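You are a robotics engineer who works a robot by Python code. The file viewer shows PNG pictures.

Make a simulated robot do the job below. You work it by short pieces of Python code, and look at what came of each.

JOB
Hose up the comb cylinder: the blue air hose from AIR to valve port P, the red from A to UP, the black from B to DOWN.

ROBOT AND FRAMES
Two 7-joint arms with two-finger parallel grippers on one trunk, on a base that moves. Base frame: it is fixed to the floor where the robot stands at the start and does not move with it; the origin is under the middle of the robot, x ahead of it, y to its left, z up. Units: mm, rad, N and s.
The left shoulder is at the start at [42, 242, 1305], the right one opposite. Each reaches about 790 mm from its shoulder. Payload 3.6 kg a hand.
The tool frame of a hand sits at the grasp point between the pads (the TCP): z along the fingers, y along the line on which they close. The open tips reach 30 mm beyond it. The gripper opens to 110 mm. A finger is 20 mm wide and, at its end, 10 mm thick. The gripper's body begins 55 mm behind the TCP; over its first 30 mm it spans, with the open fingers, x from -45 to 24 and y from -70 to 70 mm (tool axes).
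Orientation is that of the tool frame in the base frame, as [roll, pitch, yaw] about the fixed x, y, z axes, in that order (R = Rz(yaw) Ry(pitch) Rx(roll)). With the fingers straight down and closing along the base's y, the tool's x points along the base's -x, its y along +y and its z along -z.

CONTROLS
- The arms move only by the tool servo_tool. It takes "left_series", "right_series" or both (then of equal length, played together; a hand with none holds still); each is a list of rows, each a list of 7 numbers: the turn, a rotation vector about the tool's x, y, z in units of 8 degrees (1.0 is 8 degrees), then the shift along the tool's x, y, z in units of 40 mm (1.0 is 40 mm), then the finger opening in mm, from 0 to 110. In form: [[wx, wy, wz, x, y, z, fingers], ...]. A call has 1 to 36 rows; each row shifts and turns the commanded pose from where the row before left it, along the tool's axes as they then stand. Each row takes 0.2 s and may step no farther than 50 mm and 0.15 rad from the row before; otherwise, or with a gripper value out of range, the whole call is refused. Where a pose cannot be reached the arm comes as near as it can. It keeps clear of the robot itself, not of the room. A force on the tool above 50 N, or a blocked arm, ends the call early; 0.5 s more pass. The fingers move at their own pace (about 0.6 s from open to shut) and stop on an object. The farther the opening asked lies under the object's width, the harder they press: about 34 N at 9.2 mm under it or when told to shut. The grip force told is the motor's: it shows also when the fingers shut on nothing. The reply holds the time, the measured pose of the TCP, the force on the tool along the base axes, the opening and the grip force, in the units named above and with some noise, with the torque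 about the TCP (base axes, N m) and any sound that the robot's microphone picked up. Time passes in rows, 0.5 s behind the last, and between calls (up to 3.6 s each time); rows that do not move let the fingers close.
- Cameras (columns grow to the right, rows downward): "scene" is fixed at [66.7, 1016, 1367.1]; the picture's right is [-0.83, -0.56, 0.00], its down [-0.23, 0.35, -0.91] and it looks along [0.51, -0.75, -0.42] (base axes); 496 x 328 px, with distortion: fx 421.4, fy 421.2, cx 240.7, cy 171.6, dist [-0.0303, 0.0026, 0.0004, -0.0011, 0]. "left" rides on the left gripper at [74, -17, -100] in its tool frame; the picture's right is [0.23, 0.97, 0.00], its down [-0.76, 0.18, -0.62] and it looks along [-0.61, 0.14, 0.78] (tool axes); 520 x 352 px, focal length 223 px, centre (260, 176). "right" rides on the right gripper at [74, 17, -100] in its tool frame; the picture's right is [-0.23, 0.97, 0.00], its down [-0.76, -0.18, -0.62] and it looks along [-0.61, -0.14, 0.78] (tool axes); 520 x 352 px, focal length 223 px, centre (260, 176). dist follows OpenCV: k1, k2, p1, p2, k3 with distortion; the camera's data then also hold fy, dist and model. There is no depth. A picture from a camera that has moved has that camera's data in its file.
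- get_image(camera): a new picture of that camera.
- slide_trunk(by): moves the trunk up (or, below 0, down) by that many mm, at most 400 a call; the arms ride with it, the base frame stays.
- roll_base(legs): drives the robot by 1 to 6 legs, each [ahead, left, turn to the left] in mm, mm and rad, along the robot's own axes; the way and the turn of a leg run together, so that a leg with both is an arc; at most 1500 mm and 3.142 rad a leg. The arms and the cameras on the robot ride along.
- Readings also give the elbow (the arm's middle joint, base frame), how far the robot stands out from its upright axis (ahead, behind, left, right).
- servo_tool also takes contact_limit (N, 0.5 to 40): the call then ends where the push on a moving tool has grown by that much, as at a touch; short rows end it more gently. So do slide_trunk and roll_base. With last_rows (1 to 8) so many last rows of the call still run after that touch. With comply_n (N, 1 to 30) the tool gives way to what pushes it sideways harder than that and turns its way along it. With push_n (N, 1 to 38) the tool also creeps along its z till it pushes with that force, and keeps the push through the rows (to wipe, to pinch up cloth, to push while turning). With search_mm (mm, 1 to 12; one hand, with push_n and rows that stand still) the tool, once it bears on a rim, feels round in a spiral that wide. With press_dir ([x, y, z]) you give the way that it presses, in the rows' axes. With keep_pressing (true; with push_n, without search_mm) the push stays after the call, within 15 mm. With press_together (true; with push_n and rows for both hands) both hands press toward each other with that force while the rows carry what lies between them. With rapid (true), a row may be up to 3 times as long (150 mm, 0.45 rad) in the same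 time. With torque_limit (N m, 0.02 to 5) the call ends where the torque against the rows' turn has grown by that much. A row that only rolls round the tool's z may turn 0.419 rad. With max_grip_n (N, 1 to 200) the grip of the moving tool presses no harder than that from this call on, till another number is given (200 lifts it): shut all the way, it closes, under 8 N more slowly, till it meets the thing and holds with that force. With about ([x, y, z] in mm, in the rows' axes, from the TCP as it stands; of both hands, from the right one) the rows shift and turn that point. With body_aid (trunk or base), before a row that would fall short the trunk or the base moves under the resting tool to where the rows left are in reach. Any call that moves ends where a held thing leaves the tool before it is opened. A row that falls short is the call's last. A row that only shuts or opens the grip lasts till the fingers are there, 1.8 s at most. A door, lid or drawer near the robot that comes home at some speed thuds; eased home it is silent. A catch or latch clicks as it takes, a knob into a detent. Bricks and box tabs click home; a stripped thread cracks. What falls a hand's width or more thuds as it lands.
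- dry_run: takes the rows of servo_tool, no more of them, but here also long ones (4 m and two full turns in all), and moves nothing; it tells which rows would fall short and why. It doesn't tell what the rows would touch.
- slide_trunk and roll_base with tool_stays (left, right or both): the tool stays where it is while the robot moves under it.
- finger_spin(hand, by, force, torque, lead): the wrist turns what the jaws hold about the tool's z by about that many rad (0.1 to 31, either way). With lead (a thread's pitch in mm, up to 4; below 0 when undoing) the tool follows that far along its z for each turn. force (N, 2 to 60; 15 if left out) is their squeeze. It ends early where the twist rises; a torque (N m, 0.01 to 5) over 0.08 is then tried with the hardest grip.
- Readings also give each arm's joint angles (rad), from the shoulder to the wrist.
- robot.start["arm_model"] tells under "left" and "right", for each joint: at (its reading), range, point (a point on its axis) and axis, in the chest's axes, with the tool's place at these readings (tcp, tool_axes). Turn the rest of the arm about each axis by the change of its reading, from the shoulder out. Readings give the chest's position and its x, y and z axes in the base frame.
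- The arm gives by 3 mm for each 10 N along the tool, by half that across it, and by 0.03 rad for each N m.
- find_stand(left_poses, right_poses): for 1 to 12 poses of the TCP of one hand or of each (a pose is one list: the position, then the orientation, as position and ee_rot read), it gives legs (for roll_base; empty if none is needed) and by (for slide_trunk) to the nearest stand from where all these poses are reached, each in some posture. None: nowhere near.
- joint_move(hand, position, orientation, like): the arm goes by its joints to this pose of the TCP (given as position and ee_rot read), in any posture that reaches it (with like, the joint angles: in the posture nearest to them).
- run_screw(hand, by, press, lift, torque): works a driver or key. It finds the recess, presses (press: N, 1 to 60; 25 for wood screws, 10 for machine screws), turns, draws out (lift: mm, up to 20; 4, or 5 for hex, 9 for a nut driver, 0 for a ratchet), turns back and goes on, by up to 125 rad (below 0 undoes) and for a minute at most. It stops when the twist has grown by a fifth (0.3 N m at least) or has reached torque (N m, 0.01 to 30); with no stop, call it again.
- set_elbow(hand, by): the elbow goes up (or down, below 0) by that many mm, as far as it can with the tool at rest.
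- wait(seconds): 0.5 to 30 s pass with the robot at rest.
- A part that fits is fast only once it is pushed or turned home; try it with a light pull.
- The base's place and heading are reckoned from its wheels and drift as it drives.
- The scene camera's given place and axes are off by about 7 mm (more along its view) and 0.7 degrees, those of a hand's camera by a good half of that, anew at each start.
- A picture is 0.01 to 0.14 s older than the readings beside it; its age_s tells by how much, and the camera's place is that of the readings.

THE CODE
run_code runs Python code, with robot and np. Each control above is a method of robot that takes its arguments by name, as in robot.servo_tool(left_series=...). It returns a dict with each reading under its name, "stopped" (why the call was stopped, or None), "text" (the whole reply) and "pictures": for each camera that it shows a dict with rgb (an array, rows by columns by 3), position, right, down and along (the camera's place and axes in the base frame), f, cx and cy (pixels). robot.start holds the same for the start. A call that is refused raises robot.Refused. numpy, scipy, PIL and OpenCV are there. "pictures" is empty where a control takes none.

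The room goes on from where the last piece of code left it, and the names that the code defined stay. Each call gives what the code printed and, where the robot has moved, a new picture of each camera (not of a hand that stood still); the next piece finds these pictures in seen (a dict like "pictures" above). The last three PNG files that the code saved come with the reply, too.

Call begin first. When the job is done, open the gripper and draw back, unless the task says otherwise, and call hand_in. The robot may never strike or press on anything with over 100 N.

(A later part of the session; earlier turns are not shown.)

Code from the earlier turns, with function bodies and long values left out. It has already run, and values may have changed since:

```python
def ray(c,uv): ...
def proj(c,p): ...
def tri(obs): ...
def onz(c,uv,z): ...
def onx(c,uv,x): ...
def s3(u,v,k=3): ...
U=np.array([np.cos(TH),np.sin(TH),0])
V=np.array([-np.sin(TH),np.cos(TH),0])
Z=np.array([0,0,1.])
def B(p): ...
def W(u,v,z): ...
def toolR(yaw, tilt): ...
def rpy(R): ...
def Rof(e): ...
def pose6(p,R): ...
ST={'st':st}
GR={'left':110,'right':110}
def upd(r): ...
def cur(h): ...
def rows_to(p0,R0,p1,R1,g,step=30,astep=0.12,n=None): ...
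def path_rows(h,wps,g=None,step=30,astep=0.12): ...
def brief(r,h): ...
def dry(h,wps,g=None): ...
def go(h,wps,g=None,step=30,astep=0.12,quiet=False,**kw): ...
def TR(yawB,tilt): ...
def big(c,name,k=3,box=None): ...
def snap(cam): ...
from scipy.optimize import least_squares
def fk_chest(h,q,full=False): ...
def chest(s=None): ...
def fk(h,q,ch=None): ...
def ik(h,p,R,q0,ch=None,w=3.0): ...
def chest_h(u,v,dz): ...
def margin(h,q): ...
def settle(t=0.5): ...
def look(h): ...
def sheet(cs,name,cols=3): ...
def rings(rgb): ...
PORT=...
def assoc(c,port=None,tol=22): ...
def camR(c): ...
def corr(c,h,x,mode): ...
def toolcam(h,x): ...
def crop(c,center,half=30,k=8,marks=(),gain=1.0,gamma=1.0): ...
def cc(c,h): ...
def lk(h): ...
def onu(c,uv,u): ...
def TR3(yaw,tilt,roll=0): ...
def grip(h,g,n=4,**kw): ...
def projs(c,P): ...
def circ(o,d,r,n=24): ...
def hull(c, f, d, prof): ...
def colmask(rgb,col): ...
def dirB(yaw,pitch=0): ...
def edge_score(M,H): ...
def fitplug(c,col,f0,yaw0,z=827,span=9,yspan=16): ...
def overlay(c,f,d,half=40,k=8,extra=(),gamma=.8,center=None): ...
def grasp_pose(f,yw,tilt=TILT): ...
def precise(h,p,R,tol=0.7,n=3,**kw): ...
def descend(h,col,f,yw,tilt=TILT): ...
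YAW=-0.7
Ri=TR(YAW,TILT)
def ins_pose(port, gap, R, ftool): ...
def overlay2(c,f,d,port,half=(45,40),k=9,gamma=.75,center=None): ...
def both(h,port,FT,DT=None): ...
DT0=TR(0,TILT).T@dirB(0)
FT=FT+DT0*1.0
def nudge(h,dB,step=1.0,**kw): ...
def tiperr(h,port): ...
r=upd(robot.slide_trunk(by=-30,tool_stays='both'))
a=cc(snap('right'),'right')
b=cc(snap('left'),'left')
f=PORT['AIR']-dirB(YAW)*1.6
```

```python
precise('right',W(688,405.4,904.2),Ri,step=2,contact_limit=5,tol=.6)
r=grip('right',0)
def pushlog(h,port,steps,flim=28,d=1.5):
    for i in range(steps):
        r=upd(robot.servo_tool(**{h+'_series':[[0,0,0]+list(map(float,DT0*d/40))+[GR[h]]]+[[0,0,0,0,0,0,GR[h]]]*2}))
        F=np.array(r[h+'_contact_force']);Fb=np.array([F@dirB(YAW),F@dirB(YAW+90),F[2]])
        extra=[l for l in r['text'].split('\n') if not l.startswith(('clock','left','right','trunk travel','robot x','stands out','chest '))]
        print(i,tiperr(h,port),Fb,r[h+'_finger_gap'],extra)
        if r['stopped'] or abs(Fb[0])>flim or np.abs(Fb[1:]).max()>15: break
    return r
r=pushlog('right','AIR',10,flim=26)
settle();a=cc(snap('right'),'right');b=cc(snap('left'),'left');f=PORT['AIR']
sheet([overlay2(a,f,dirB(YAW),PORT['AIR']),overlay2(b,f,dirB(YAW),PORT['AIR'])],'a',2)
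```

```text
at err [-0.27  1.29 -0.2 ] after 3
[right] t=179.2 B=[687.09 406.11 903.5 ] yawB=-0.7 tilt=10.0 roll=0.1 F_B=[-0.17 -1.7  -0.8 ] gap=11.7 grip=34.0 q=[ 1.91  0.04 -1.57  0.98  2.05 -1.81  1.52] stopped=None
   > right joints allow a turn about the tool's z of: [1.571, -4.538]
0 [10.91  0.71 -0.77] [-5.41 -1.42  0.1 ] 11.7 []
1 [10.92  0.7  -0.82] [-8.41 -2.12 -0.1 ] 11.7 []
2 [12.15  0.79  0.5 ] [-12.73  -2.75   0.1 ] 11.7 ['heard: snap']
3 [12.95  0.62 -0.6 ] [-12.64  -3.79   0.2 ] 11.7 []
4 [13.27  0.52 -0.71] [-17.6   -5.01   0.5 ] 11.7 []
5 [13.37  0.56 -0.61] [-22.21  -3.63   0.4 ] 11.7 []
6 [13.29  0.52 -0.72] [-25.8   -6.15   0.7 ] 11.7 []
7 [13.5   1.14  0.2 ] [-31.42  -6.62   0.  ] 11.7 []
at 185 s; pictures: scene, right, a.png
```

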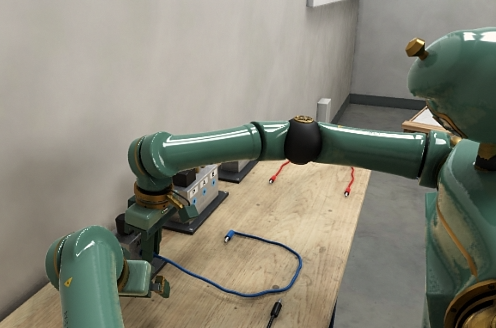

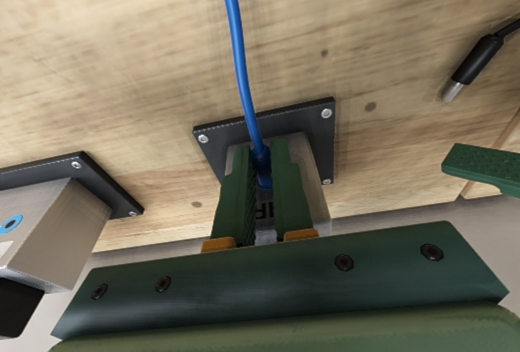

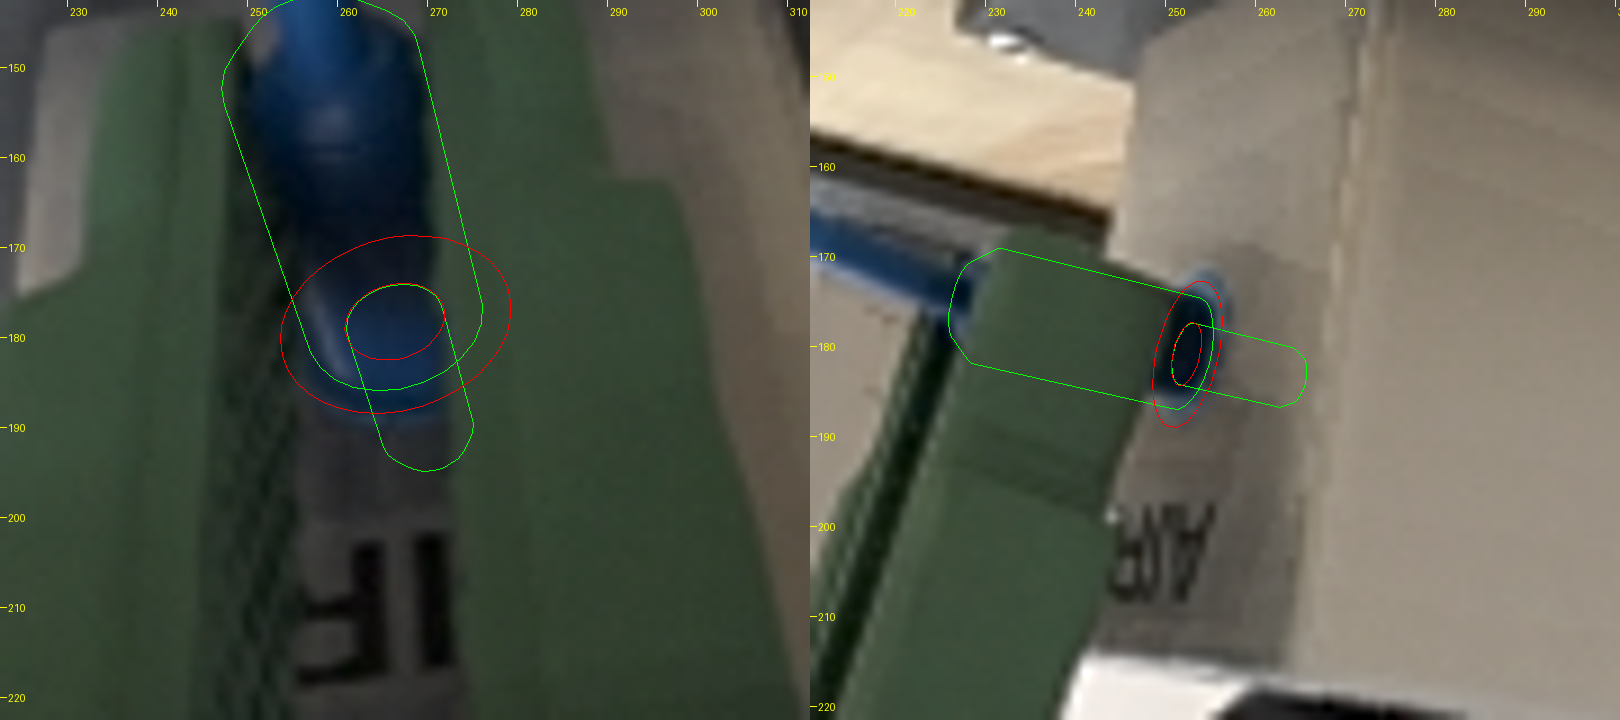

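```python
def step_axis(h,port,d):
    r=upd(robot.servo_tool(**{h+'_series':[[0,0,0]+list(map(float,DT0*d/40))+[GR[h]]]+[[0,0,0,0,0,0,GR[h]]]*2}))
    F=np.array(r[h+'_contact_force']);Fb=np.array([F@dirB(YAW),F@dirB(YAW+90),F[2]])
    extra=[l for l in r['text'].split('\n') if not l.startswith(('clock','left','right','trunk travel','robot x','stands out','chest '))]
    print('  ',d,tiperr(h,port),Fb,r[h+'_finger_gap'],extra);return r,Fb
def tug(h,port,fmax=7):
    F=np.array(ST['st'][h+'_contact_force'])@dirB(YAW)
    if F<-10: r,Fb=step_axis(h,port,F*0.25)
    for i in range(8):
        r,Fb=step_axis(h,port,-1.2)
        if Fb[0]>fmax: break
    r,Fb=step_axis(h,port,max(0.5,Fb[0]*0.3))
tug('right','AIR')
grip('right',30)
p,R=cur('right');r=go('right',[(p-U*6+Z*10,R),(p-U*20+Z*80,R)],step=10)
settle();a=cc(snap('right'),'right');b=cc(snap('left'),'left');f=PORT['AIR']
sheet([crop(a,proj(a,f-U*10),(45,40),9,gamma=.75),crop(b,proj(b,f-U*10),(45,40),9,gamma=.75)],'a',2)
```

```text
-7.903118444026243 [13.42  1.05  0.17] [-7.98 -2.52  0.8 ] 11.7 []
   -1.2 [12.76  0.65 -0.67] [-1.73 -0.46 -0.7 ] 11.7 []
   -1.2 [12.74  0.61 -0.67] [ 3.25  1.87 -2.4 ] 11.7 []
   -1.2 [12.77  0.48 -0.56] [ 6.03  3.44 -1.9 ] 11.6 []
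   -1.2 [12.74  0.6  -0.54] [10.31  4.38 -1.7 ] 11.6 []
   3.094306412518488 [12.75  0.45 -0.59] [ 3.86  2.36 -2.  ] 11.6 []
[right] t=192.4 B=[689.37 405.81 904.1 ] yawB=-0.6 tilt=10.0 roll=0.0 F_B=[0.42 0.52 0.4 ] gap=29.6 grip=0.0 q=[ 1.9   0.04 -1.56  0.97  2.04 -1.82  1.51] stopped=None
   > right joints allow a turn about the tool's z of: [1.571, -4.538]
[right] t=194.8 B=[667.14 406.23 982.8 ] yawB=-0.6 tilt=10.0 roll=0.0 F_B=[ 0.28  0.35 -0.1 ] gap=29.6 grip=0.0 q=[ 2.05  0.07 -1.54  1.04  2.22 -1.97  1.63] stopped=None
   > right joints allow a turn about the tool's z of: [1.745, -5.061]
at 195 s; pictures: scene, right, a.png
```

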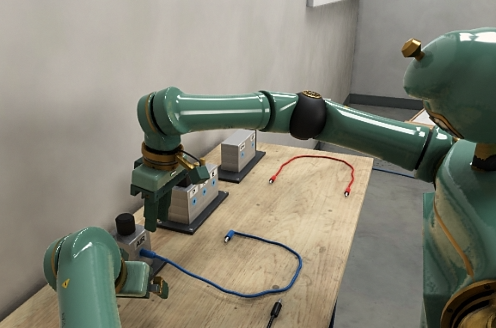

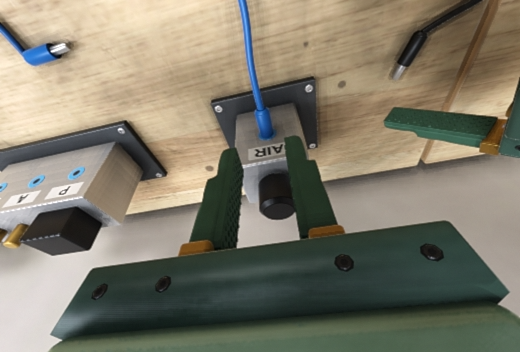

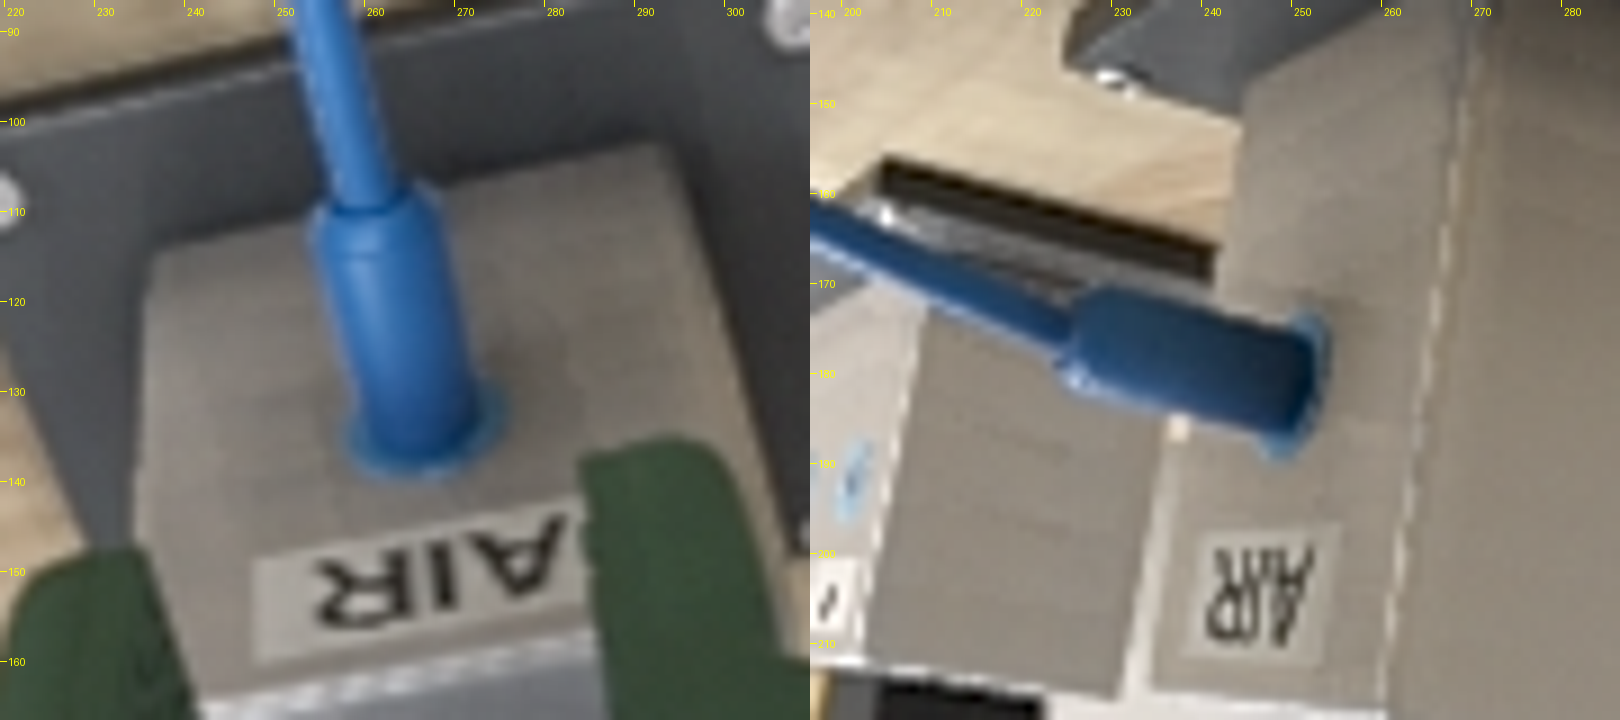

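```python
print(B(onz(a,(49,51),827)),B(onz(a,(25,58),827)))
go('left',[(W(640,570,1000),TR(-72,30))])
gp=W(612,212,827);Rg=TR(90,10)
wps=[(W(600,300,1000),TR(40,10)),(gp-Rg[:,2]*25+Z*120,Rg),(gp-Rg[:,2]*25+Z*70,Rg)]
print(dry('right',wps))
r=go('right',wps,g=40)
c=lk('right')
f,yw=fitplug(c,'blue',gp+V*15,90,span=12,yspan=24)
sheet([overlay(c,f,dirB(yw))],'a',1)
```

```text
[605.84 222.12 827.  ] [605.49 195.2  827.  ]
[left] t=196.5 B=[642.48 568.52 998.6 ] yawB=-72.0 tilt=29.9 roll=0.0 F_B=[ 0.14 -0.75 -0.4 ] gap=109.5 grip=0.1 q=[ 1.95  0.72 -1.4   1.53  2.33 -1.59  0.05] stopped=None
   > left joints allow a turn about the tool's z of: [3.665, -3.491]
every row is in reach
[right] t=200.3 B=[612.29 206.88 923.7 ] yawB=89.8 tilt=10.1 roll=-0.0 F_B=[ 0.16 -0.65  0.3 ] gap=39.7 grip=0.1 q=[ 1.62  0.68 -1.07  1.55  2.31 -2.24  0.06] stopped=None
   > right joints allow a turn about the tool's z of: [3.665, -3.491]
plug front [606.96 224.09] yaw 90.2 score 0.76
at 201 s; pictures: scene, right, left, a.png
```

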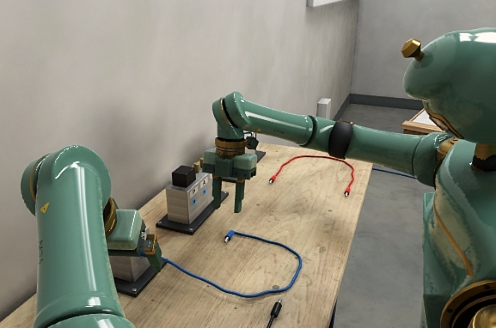

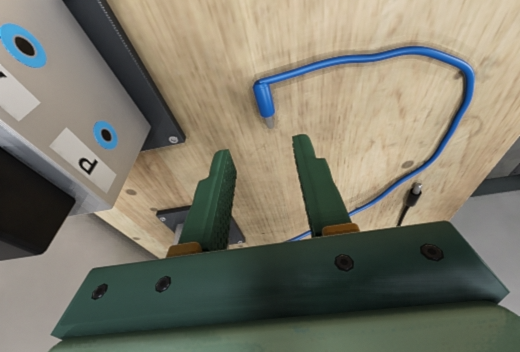

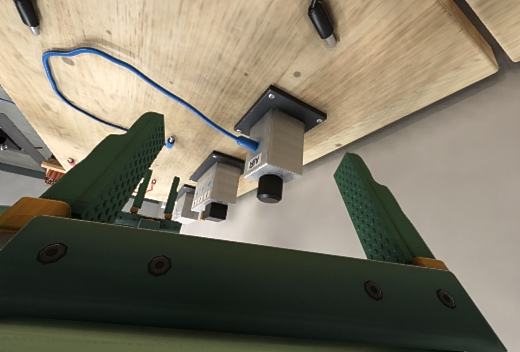

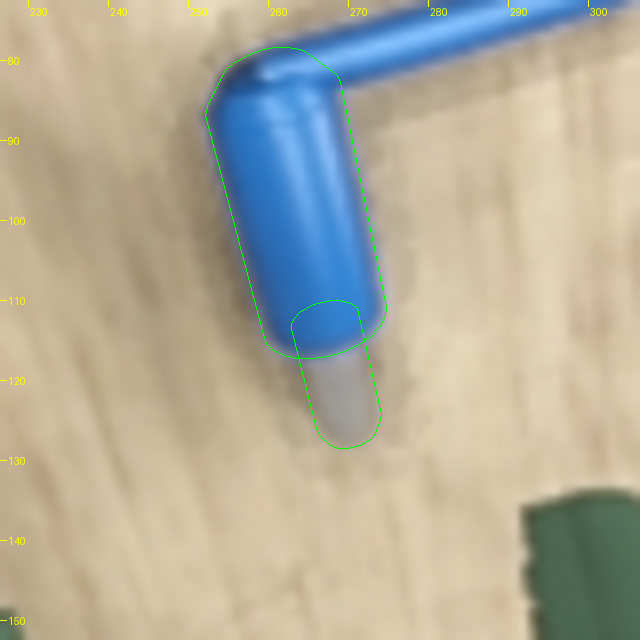

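```python
BACK=14.5
f,yw,ims=descend('right','blue',f,yw);sheet(ims,'a',2)
```

```text
plug front [607.36 223.99] yaw 90.3 score 0.72
[right] t=206.9 B=[607.18 207.4  850.8 ] yawB=90.4 tilt=10.1 roll=-0.1 F_B=[ 0.05 -0.22  0.4 ] gap=31.9 grip=0.0 q=[ 1.42  0.68 -1.    1.59  2.1  -2.14 -0.05] stopped=stopped in row 10 (right hand): the force on the tool changed by as much as was asked; the commanded pose now lies on the row's line, as far along as the tool got
   > right joints allow a turn about the tool's z of: [3.316, -3.316]
   > stopped in row 10 (right hand): the force on the tool changed by as much as was asked; the commanded pose now lies on the row's line, as far along as the tool got
err [-0.21  2.13 -0.92]
plug front [607.51 223.41] yaw 89.0 score 0.62
front in tool [-11.7   -0.32  26.17]
at 207 s; pictures: scene, right, a.png
```

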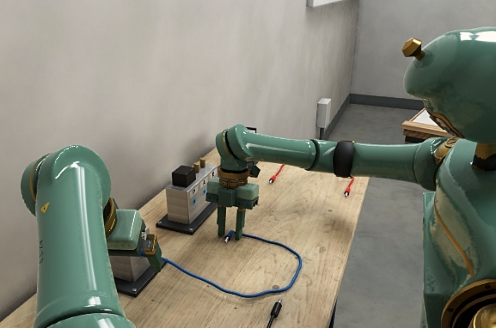

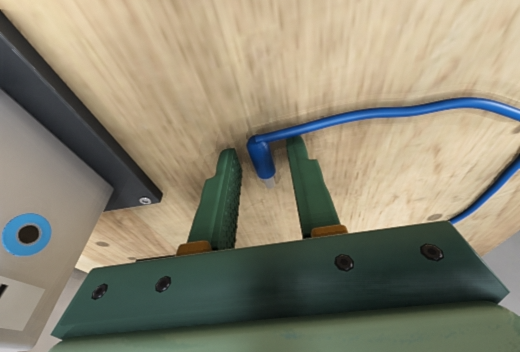

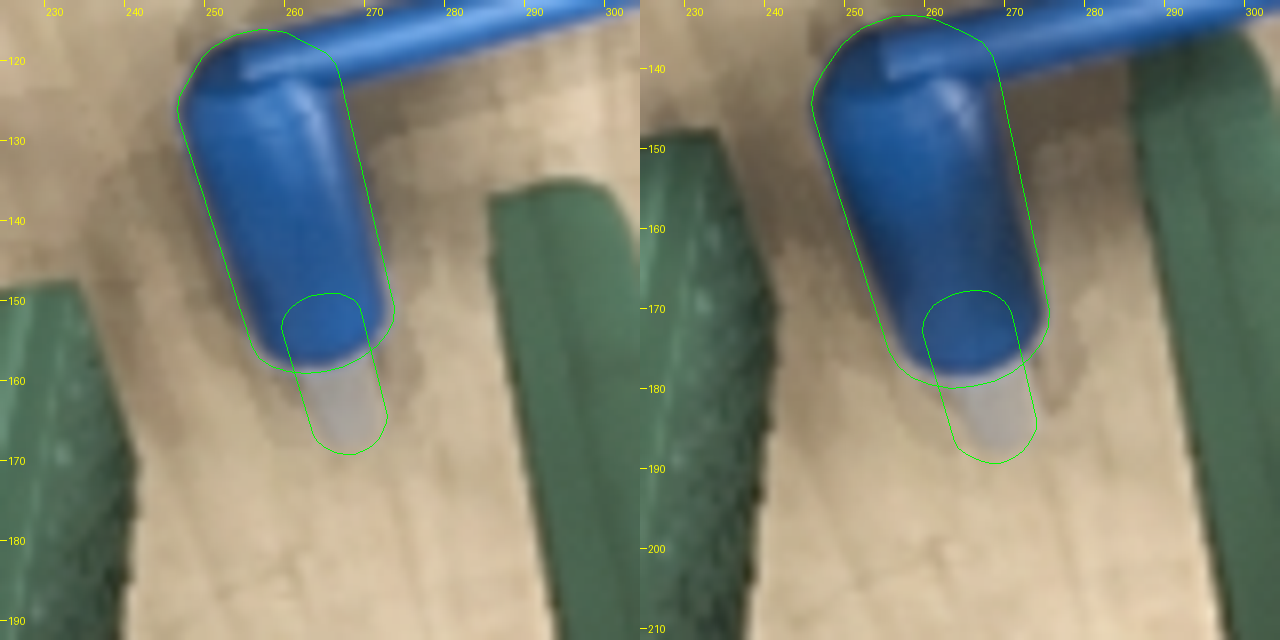

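```python
p,R=cur('right')
r=go('right',[(p+Z*2-dirB(yw)*3.5,R)],step=2,quiet=True);settle()
p,R=cur('right')
r=go('right',[(p-Z*6,R)],step=1,contact_limit=2.5)
c=lk('right');f,yw=fitplug(c,'blue',f,yw,span=3,yspan=8);tp,tR=cur('right');print('front in tool',tR.T@(f-tp))
sheet([overlay(c,f,dirB(yw))],'a',1)
```

```text
[right] t=210.3 B=[608.59 203.6  852.4 ] yawB=90.4 tilt=10.1 roll=-0.1 F_B=[ 0.22  0.98 -0.5 ] gap=31.9 grip=0.1 q=[ 1.42  0.69 -1.    1.59  2.1  -2.14 -0.06] stopped=stopped in row 5 (right hand): the force on the tool changed by as much as was asked; the commanded pose now lies on the row's line, as far along as the tool got
   > right joints allow a turn about the tool's z of: [3.316, -3.316]
   > stopped in row 5 (right hand): the force on the tool changed by as much as was asked; the commanded pose now lies on the row's line, as far along as the tool got
plug front [608.48 223.31] yaw 91.3 score 0.67
front in tool [-15.13  -0.16  28.19]
at 211 s; pictures: scene, right, a.png
```

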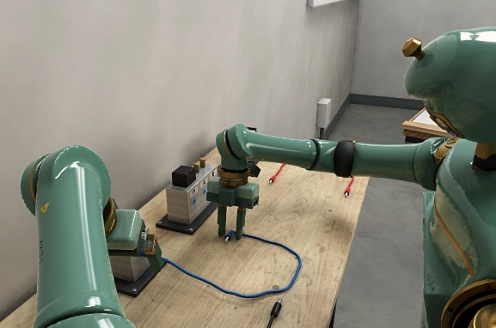

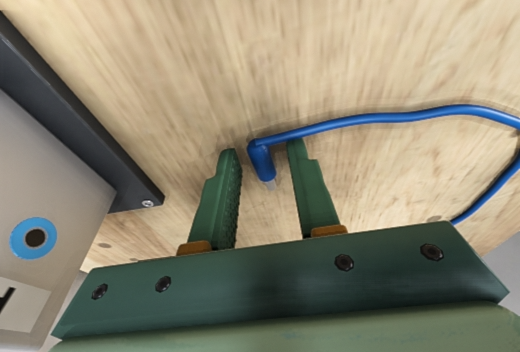

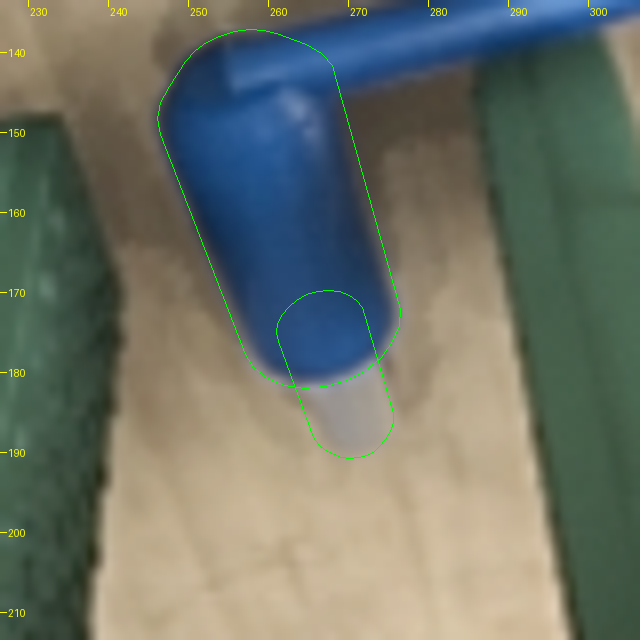

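```python
grip('right',0)
p,R=cur('right')
r=go('right',[(p+Z*50,R)],step=10)
FT=np.array([-14.3,0,27.2])
wps=[(W(610,195,910),TR(45,10)),(ins_pose('P',30,Ri,FT),Ri)]
print(dry('right',wps+[(ins_pose('P',-25,Ri,FT),Ri)]))
r=go('right',wps,step=10,astep=.08)
q,e=ik('left',W(630,300,920),TR(-65,35),np.array(ST['st']['left_joint angles']));print(q,e,[B(x).round() for x in fk('left',q)[2]])
a=lk('right');b=lk('left');sheet([a,b],'a',2)
```

```text
[right] t=212.4 B=[608.19 203.18 850.9 ] yawB=90.3 tilt=10.2 roll=-0.1 F_B=[-1.3  -0.33  0.7 ] gap=11.9 grip=34.0 q=[ 1.42  0.69 -1.    1.59  2.1  -2.14 -0.06] stopped=None
   > right joints allow a turn about the tool's z of: [3.316, -3.316]
[right] t=213.8 B=[606.78 203.29 901.1 ] yawB=90.2 tilt=10.3 roll=-0.1 F_B=[ 0.6  -0.54 -1.5 ] gap=11.9 grip=34.2 q=[ 1.55  0.7  -1.04  1.59  2.25 -2.21  0.02] stopped=None
   > right joints allow a turn about the tool's z of: [3.665, -3.316]
every row is in reach
[right] t=218.3 B=[648.75 181.9  903.4 ] yawB=-0.5 tilt=10.0 roll=-0.1 F_B=[-0.18 -0.37 -0.6 ] gap=11.9 grip=34.3 q=[ 1.74  0.71 -1.32  1.55  2.01 -2.    1.47] stopped=None
   > right joints allow a turn about the tool's z of: [1.571, -4.887]
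[ 1.84  0.1  -1.51  1.34  1.8  -1.19  0.46] 0.05027506711744496 [array([ 150.,  593., 1064.]), array([ 150.,  661., 1064.]), array([ 244.,  670., 1062.]), array([ 464.,  662., 1061.]), array([ 521.,  584., 1065.]), array([ 584.,  399., 1076.]), array([ 597.,  370., 1031.])]
at 219 s; pictures: scene, right, a.png
```

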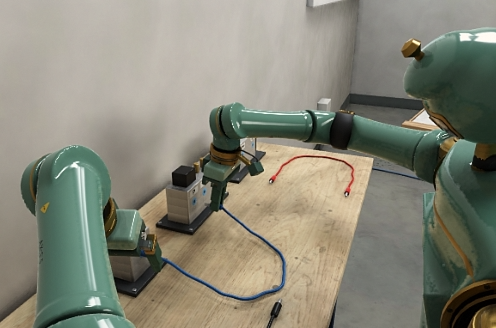

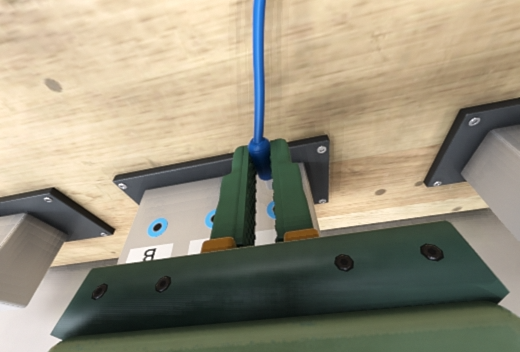

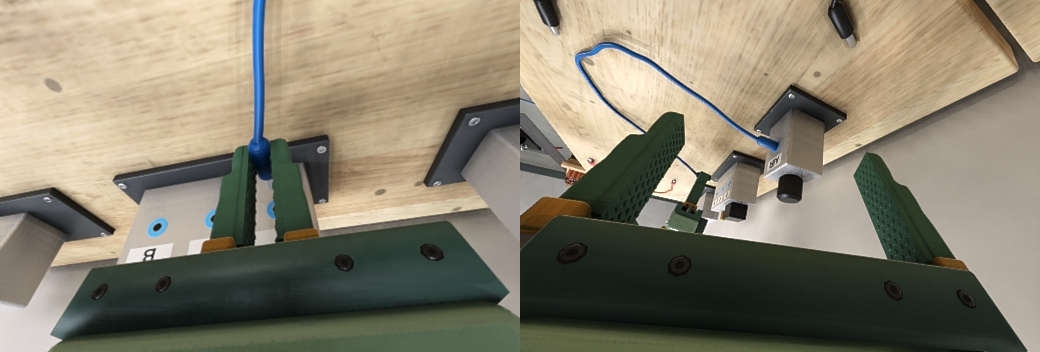

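```python
wps=[(W(620,450,1010),TR(-70,33)),(W(632,315,920),TR(-70,38))]
print(dry('left',wps))
r=go('left',wps,step=20)
precise('right',ins_pose('P',8,Ri,FT),Ri,step=8,contact_limit=5,tol=1.2)
a,b=both('right','P',FT)
```

```text
every row is in reach
[left] t=223.0 B=[632.41 315.19 919.3 ] yawB=-70.2 tilt=37.9 roll=-0.2 F_B=[-0.93  0.41  0.  ] gap=109.5 grip=0.0 q=[ 1.81  0.17 -1.48  1.37  1.84 -1.15  0.3 ] stopped=None
   > left joints allow a turn about the tool's z of: [3.316, -3.316]
  at err [-1.29 -0.23  0.42] after 3
tip-port (B) [-9.35 -0.02  0.33]
at 228 s; pictures: scene, right, left, a.png
```

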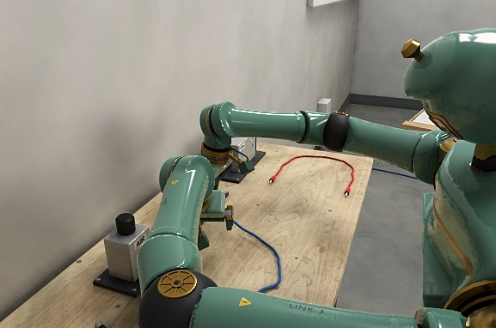

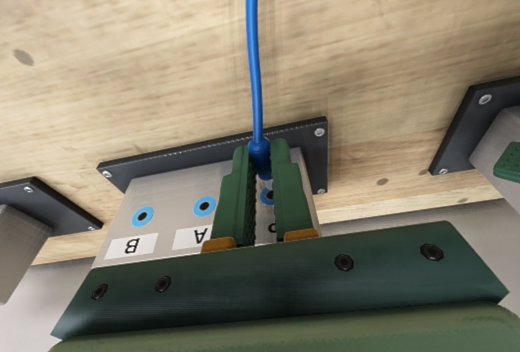

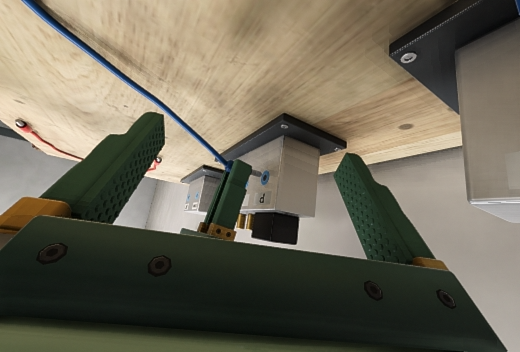

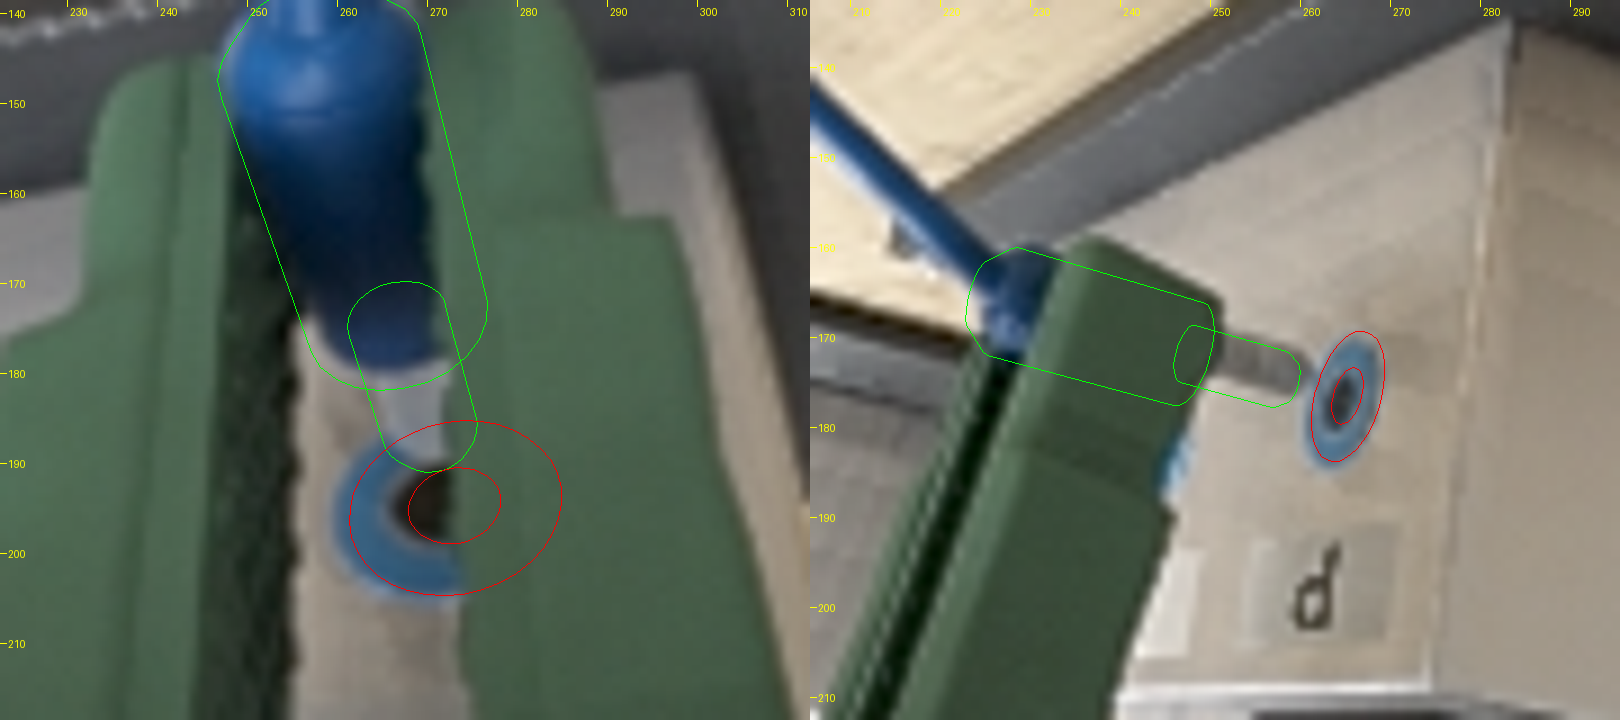

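```python
def ringshift(c,tol=8,sig=(2,3,1.5),only=None):
    o=assoc(c,tol=tol)
    if only: o={k:v for k,v in o.items() if k in only}
    if not o: print('no rings');return np.zeros(3)
    fn=lambda x:np.r_[np.concatenate([(proj(c,PORT[k]+W(*x))-v[0])/.3 for k,v in o.items()]),x/np.array(sig)]
    s=least_squares(fn,np.zeros(3));print('rings',list(o),'shift(B)',s.x,'res',np.abs(s.fun[:-3]).max()*.3);return W(*s.x)
sh=ringshift(a,only=('A','B'));print(ringshift(b))
FT=np.array([-14.0,0,28.0])
e=tiperr('right','P')-np.array([0,sh@V,0.3]);print(e)
r=nudge('right',[-3-e[0],-e[1],-e[2]],step=1.5,contact_limit=5)
a,b=both('right','P',FT);sh=ringshift(a,only=('A','B'));print(tiperr('right','P'))
```

```text
rings ['A', 'B'] shift(B) [-0.49 -0.84  0.58] res 0.05022165642984078
no rings
[0. 0. 0.]
[-9.51  0.7  -0.81]
[right] t=229.2 B=[675.94 183.04 903.5 ] yawB=-0.5 tilt=9.9 roll=-0.0 F_B=[1.18 0.25 0.3 ] gap=11.8 grip=34.4 q=[ 1.75  0.64 -1.3   1.4   1.99 -2.    1.39] stopped=None
   > right joints allow a turn about the tool's z of: [1.745, -4.712]
tip-port (B) [-2.41  1.99 -0.61]
rings ['A', 'B'] shift(B) [1.1  0.21 0.42] res 0.021714968408502955
[-2.43  1.96 -0.61]
at 230 s; pictures: scene, right, a.png
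```

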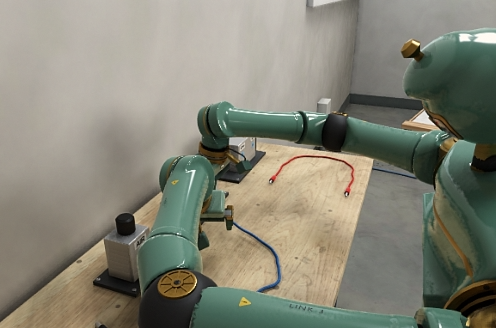

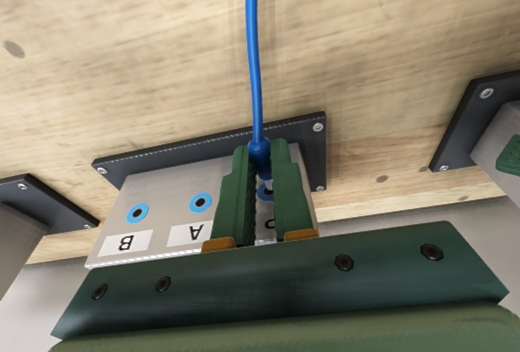

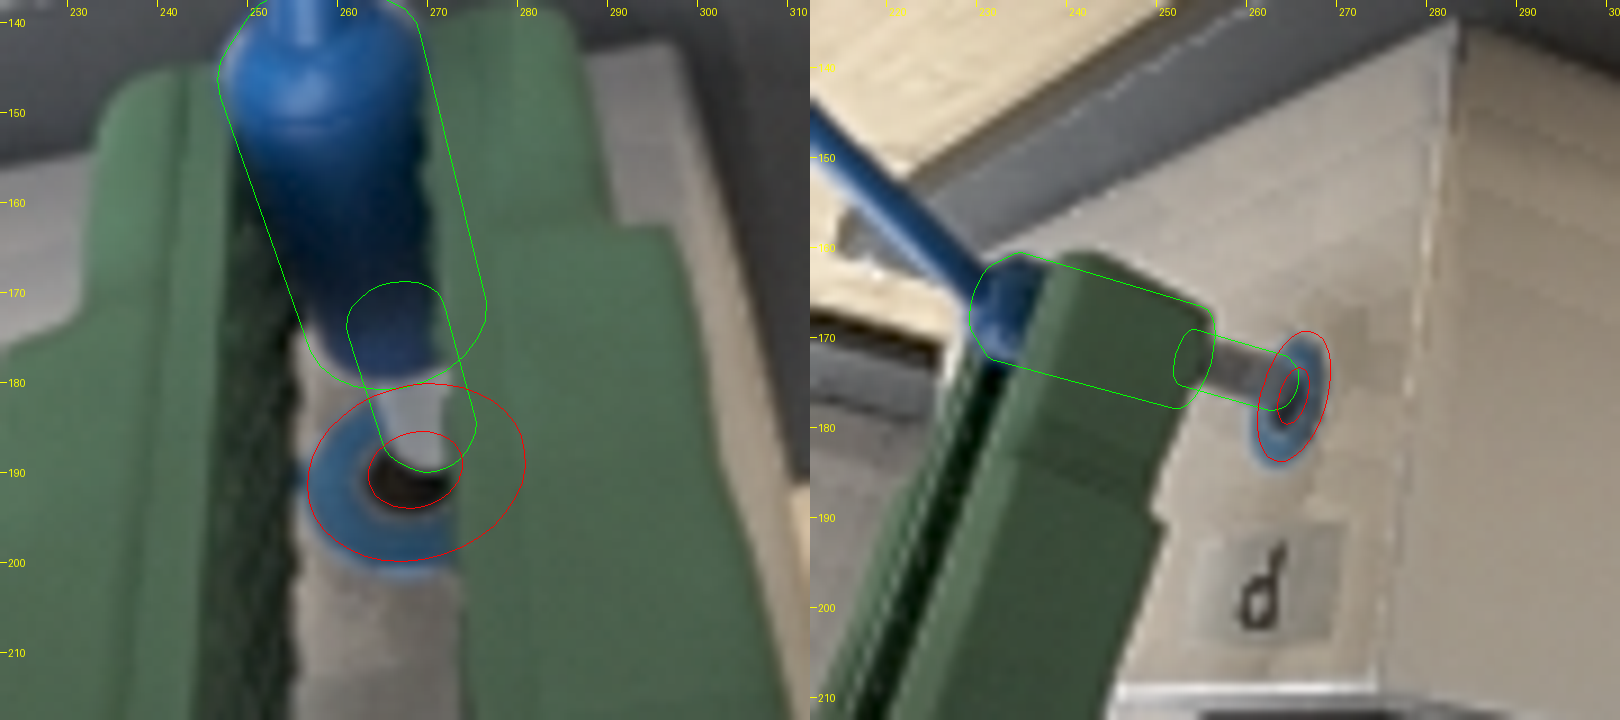

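```python
def approach(h,port,off=(0,0),gaps=(14,9,5,2),back=True):
    if back:
        e=tiperr(h,port);nudge(h,[-22-e[0],-(e[1]-off[0])*.0,0],step=5,quiet=True)
    for g in gaps:
        e=tiperr(h,port);d=[-g-e[0],-(e[1]-off[0]),-(e[2]-off[1])]
        k=1.0 if g>4 else .7
        r=nudge(h,[d[0],k*d[1],k*d[2]],step=2,quiet=True,contact_limit=5);settle();print(' gap',g,tiperr(h,port))
        if r['stopped']: break
approach('right','P',off=(-0.2,0.5))
a,b=both('right','P',FT);sh=ringshift(a,only=('A','B'))
```

```text
gap 14 [-12.71  -0.29   0.89]
 gap 9 [-9.34 -1.3   0.49]
 gap 5 [-6.34  0.83  1.09]
 gap 2 [-0.47 -0.39  0.69]
tip-port (B) [-0.5  -0.49  0.59]
rings ['A', 'B'] shift(B) [ 0.77 -0.49  0.6 ] res 0.015305320850814041
at 238 s; pictures: scene, a.png
```

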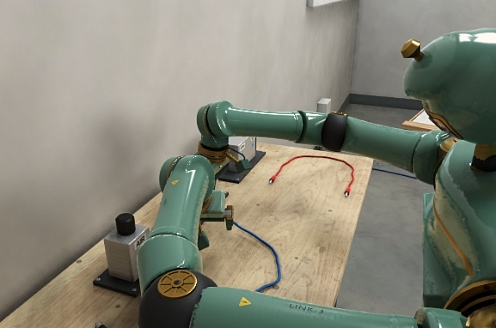

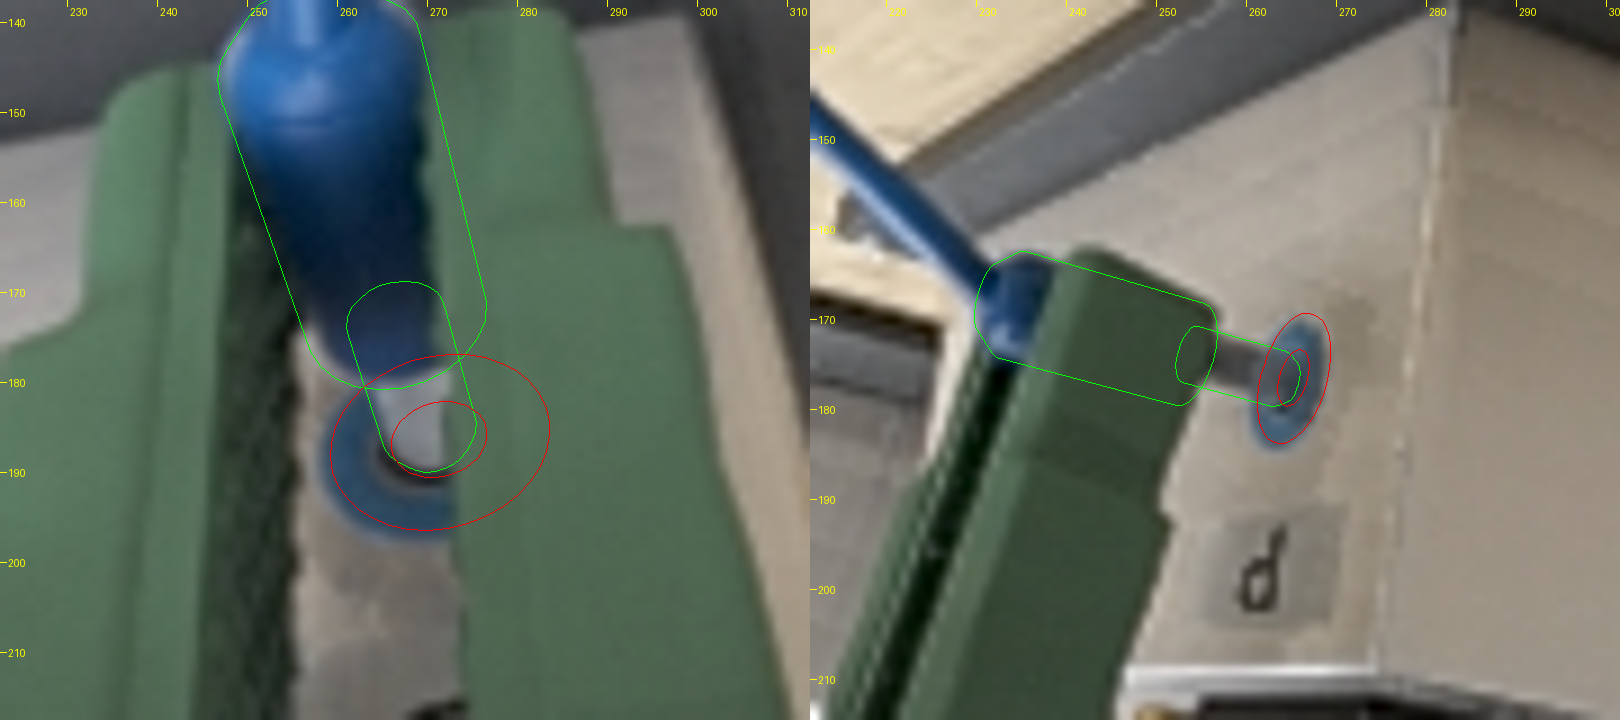

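```python
r=nudge('right',[2,-0.4,0.5],contact_limit=8,quiet=True)
r=nudge('right',[10,0,0],contact_limit=10);e=tiperr('right','P');print(e)
if e[0]>4: r=pushlog('right','P',14,flim=22)
a,b=both('right','P',FT)
```

```text
[right] t=240.7 B=[688.08 180.96 905.6 ] yawB=-0.7 tilt=9.8 roll=-0.1 F_B=[-7.04 -1.72  1.2 ] gap=11.8 grip=33.7 q=[ 1.75  0.6  -1.3   1.32  1.99 -2.    1.35] stopped=None
   > right joints allow a turn about the tool's z of: [1.745, -4.538]
[ 9.69 -0.2   1.56]
0 [ 9.86 -0.17  1.03] [-10.32  -1.01   2.6 ] 11.8 []
1 [10.81  0.05  1.46] [-14.22  -2.04   3.  ] 11.8 []
2 [11.27  0.04  1.49] [-16.73  -2.84   1.9 ] 11.8 []
3 [14.22 -0.26  0.96] [-11.15  -2.98   3.1 ] 11.8 ['heard: snap']
4 [14.51 -0.32  1.06] [-15.44  -3.01   2.  ] 11.8 []
5 [14.44 -0.35  0.95] [-16.82  -1.29   0.4 ] 11.8 []
6 [14.48 -0.3   0.95] [-22.95  -2.77  -0.3 ] 11.8 []
tip-port (B) [14.47 -0.48  0.95]
at 246 s; pictures: scene, right, a.png
```

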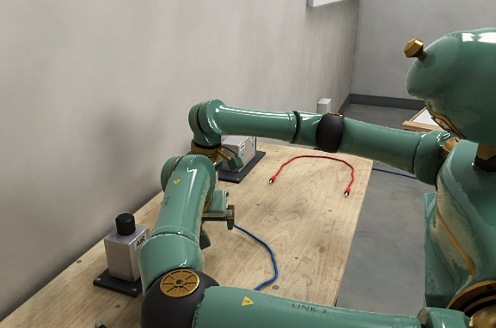

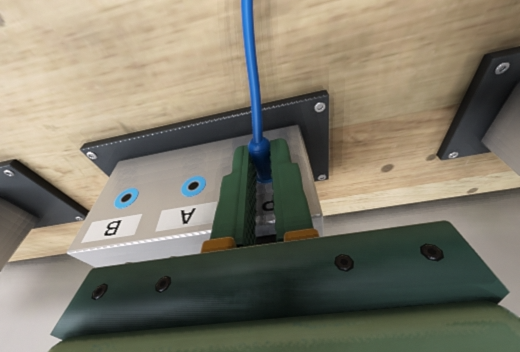

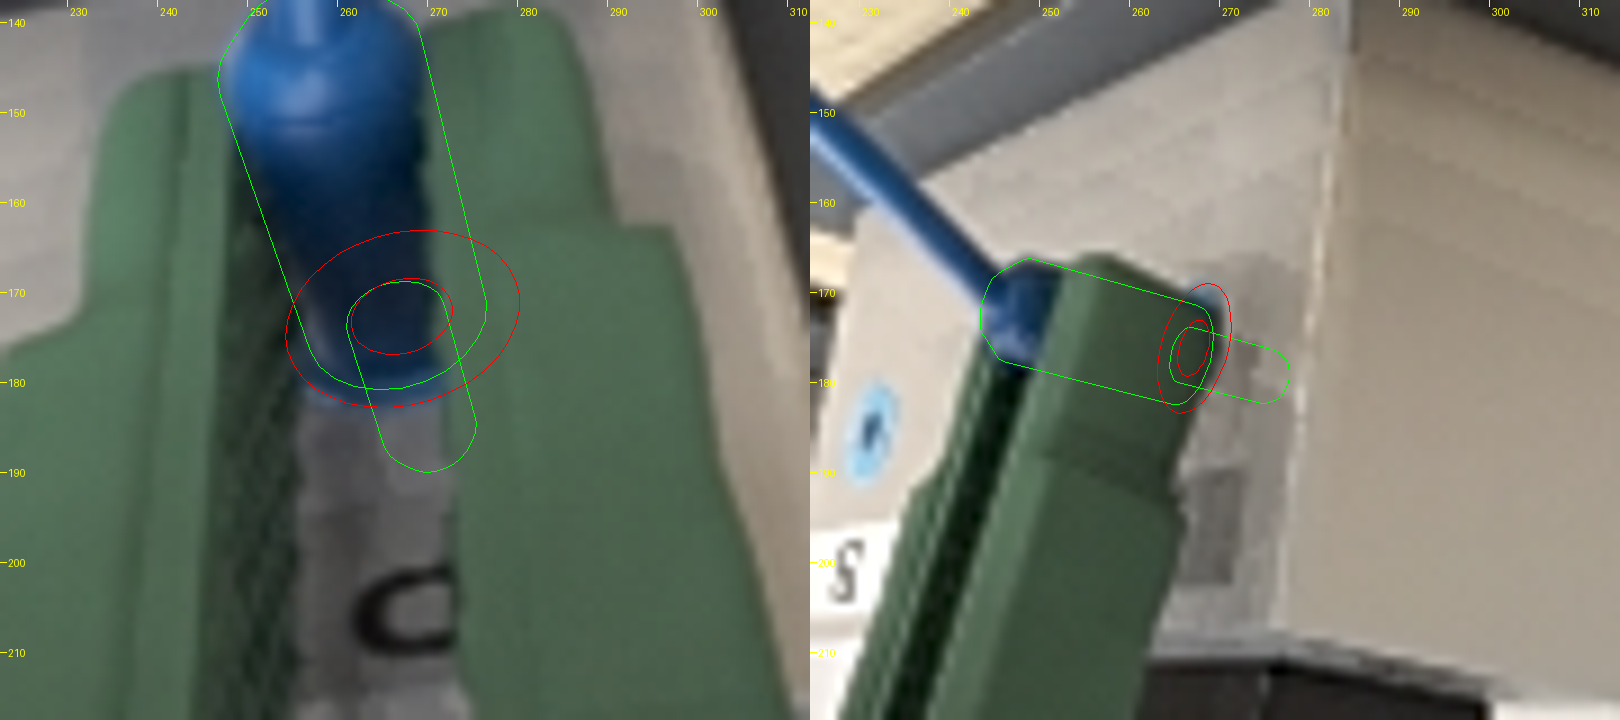

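```python
def release(h,port,o=None):
    tug(h,port)
    grip(h,30)
    p,R=cur(h);r=go(h,[(p-U*5+Z*12,R),(p-U*20+Z*80,R)],step=10)
    settle();cs=[cc(snap(x),x) for x in ([h] if o is None else [h,o])];f=PORT[port]
    sheet([crop(a,proj(a,f-U*10),(45,40),9,gamma=.75) for a in cs],'a',2)
release('right','P','left')
go('left',[(W(560,480,1060),TR(-40,20))])
go('right',[(W(560,200,1060),TR(20,10))])
```

```text
-5.737616649377538 [14.42 -0.13  0.99] [-3.2  -3.11  2.8 ] 11.8 []
   -1.2 [14.45 -0.29  1.06] [ 1.23 -0.97  0.9 ] 11.8 []
   -1.2 [14.5  -0.24  1.07] [ 5.69 -2.11  1.4 ] 11.8 []
   -1.2 [14.46 -0.31  1.17] [ 8.91 -1.86  0.9 ] 11.8 []
   2.6723079713194 [14.4  -0.31  1.03] [ 3.57 -2.48  0.1 ] 11.8 []
[right] t=251.6 B=[692.75 181.26 905.3 ] yawB=-0.8 tilt=10.1 roll=-0.2 F_B=[-0.29  0.06  0.8 ] gap=29.5 grip=0.0 q=[ 1.75  0.59 -1.3   1.3   1.97 -1.99  1.33] stopped=None
   > right joints allow a turn about the tool's z of: [1.745, -4.538]
[right] t=253.9 B=[674.38 180.62 982.5 ] yawB=-0.8 tilt=10.1 roll=-0.2 F_B=[ 1.1  -0.14 -0.3 ] gap=29.5 grip=0.1 q=[ 1.92  0.61 -1.33  1.34  2.19 -2.15  1.46] stopped=None
   > right joints allow a turn about the tool's z of: [2.094, -4.887]
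[left] t=256.4 B=[ 560.07  481.39 1060.6 ] yawB=-40.2 tilt=20.3 roll=0.3 F_B=[0.34 0.13 0.3 ] gap=109.5 grip=0.1 q=[ 2.35  0.52 -1.62  1.78  2.33 -1.65  1.09] stopped=None
   > left joints allow a turn about the tool's z of: [4.887, -2.618]
[right] t=257.8 B=[ 556.56  200.39 1061.6 ] yawB=20.3 tilt=9.9 roll=0.1 F_B=[ 0.23 -0.36 -0.3 ] gap=29.5 grip=0.0 q=[ 2.14  0.8  -1.35  1.78  2.59 -2.27  1.48] stopped=None
   > right joints allow a turn about the tool's z of: [2.269, -4.887]
at 258 s; pictures: scene, right, left, a.png
```

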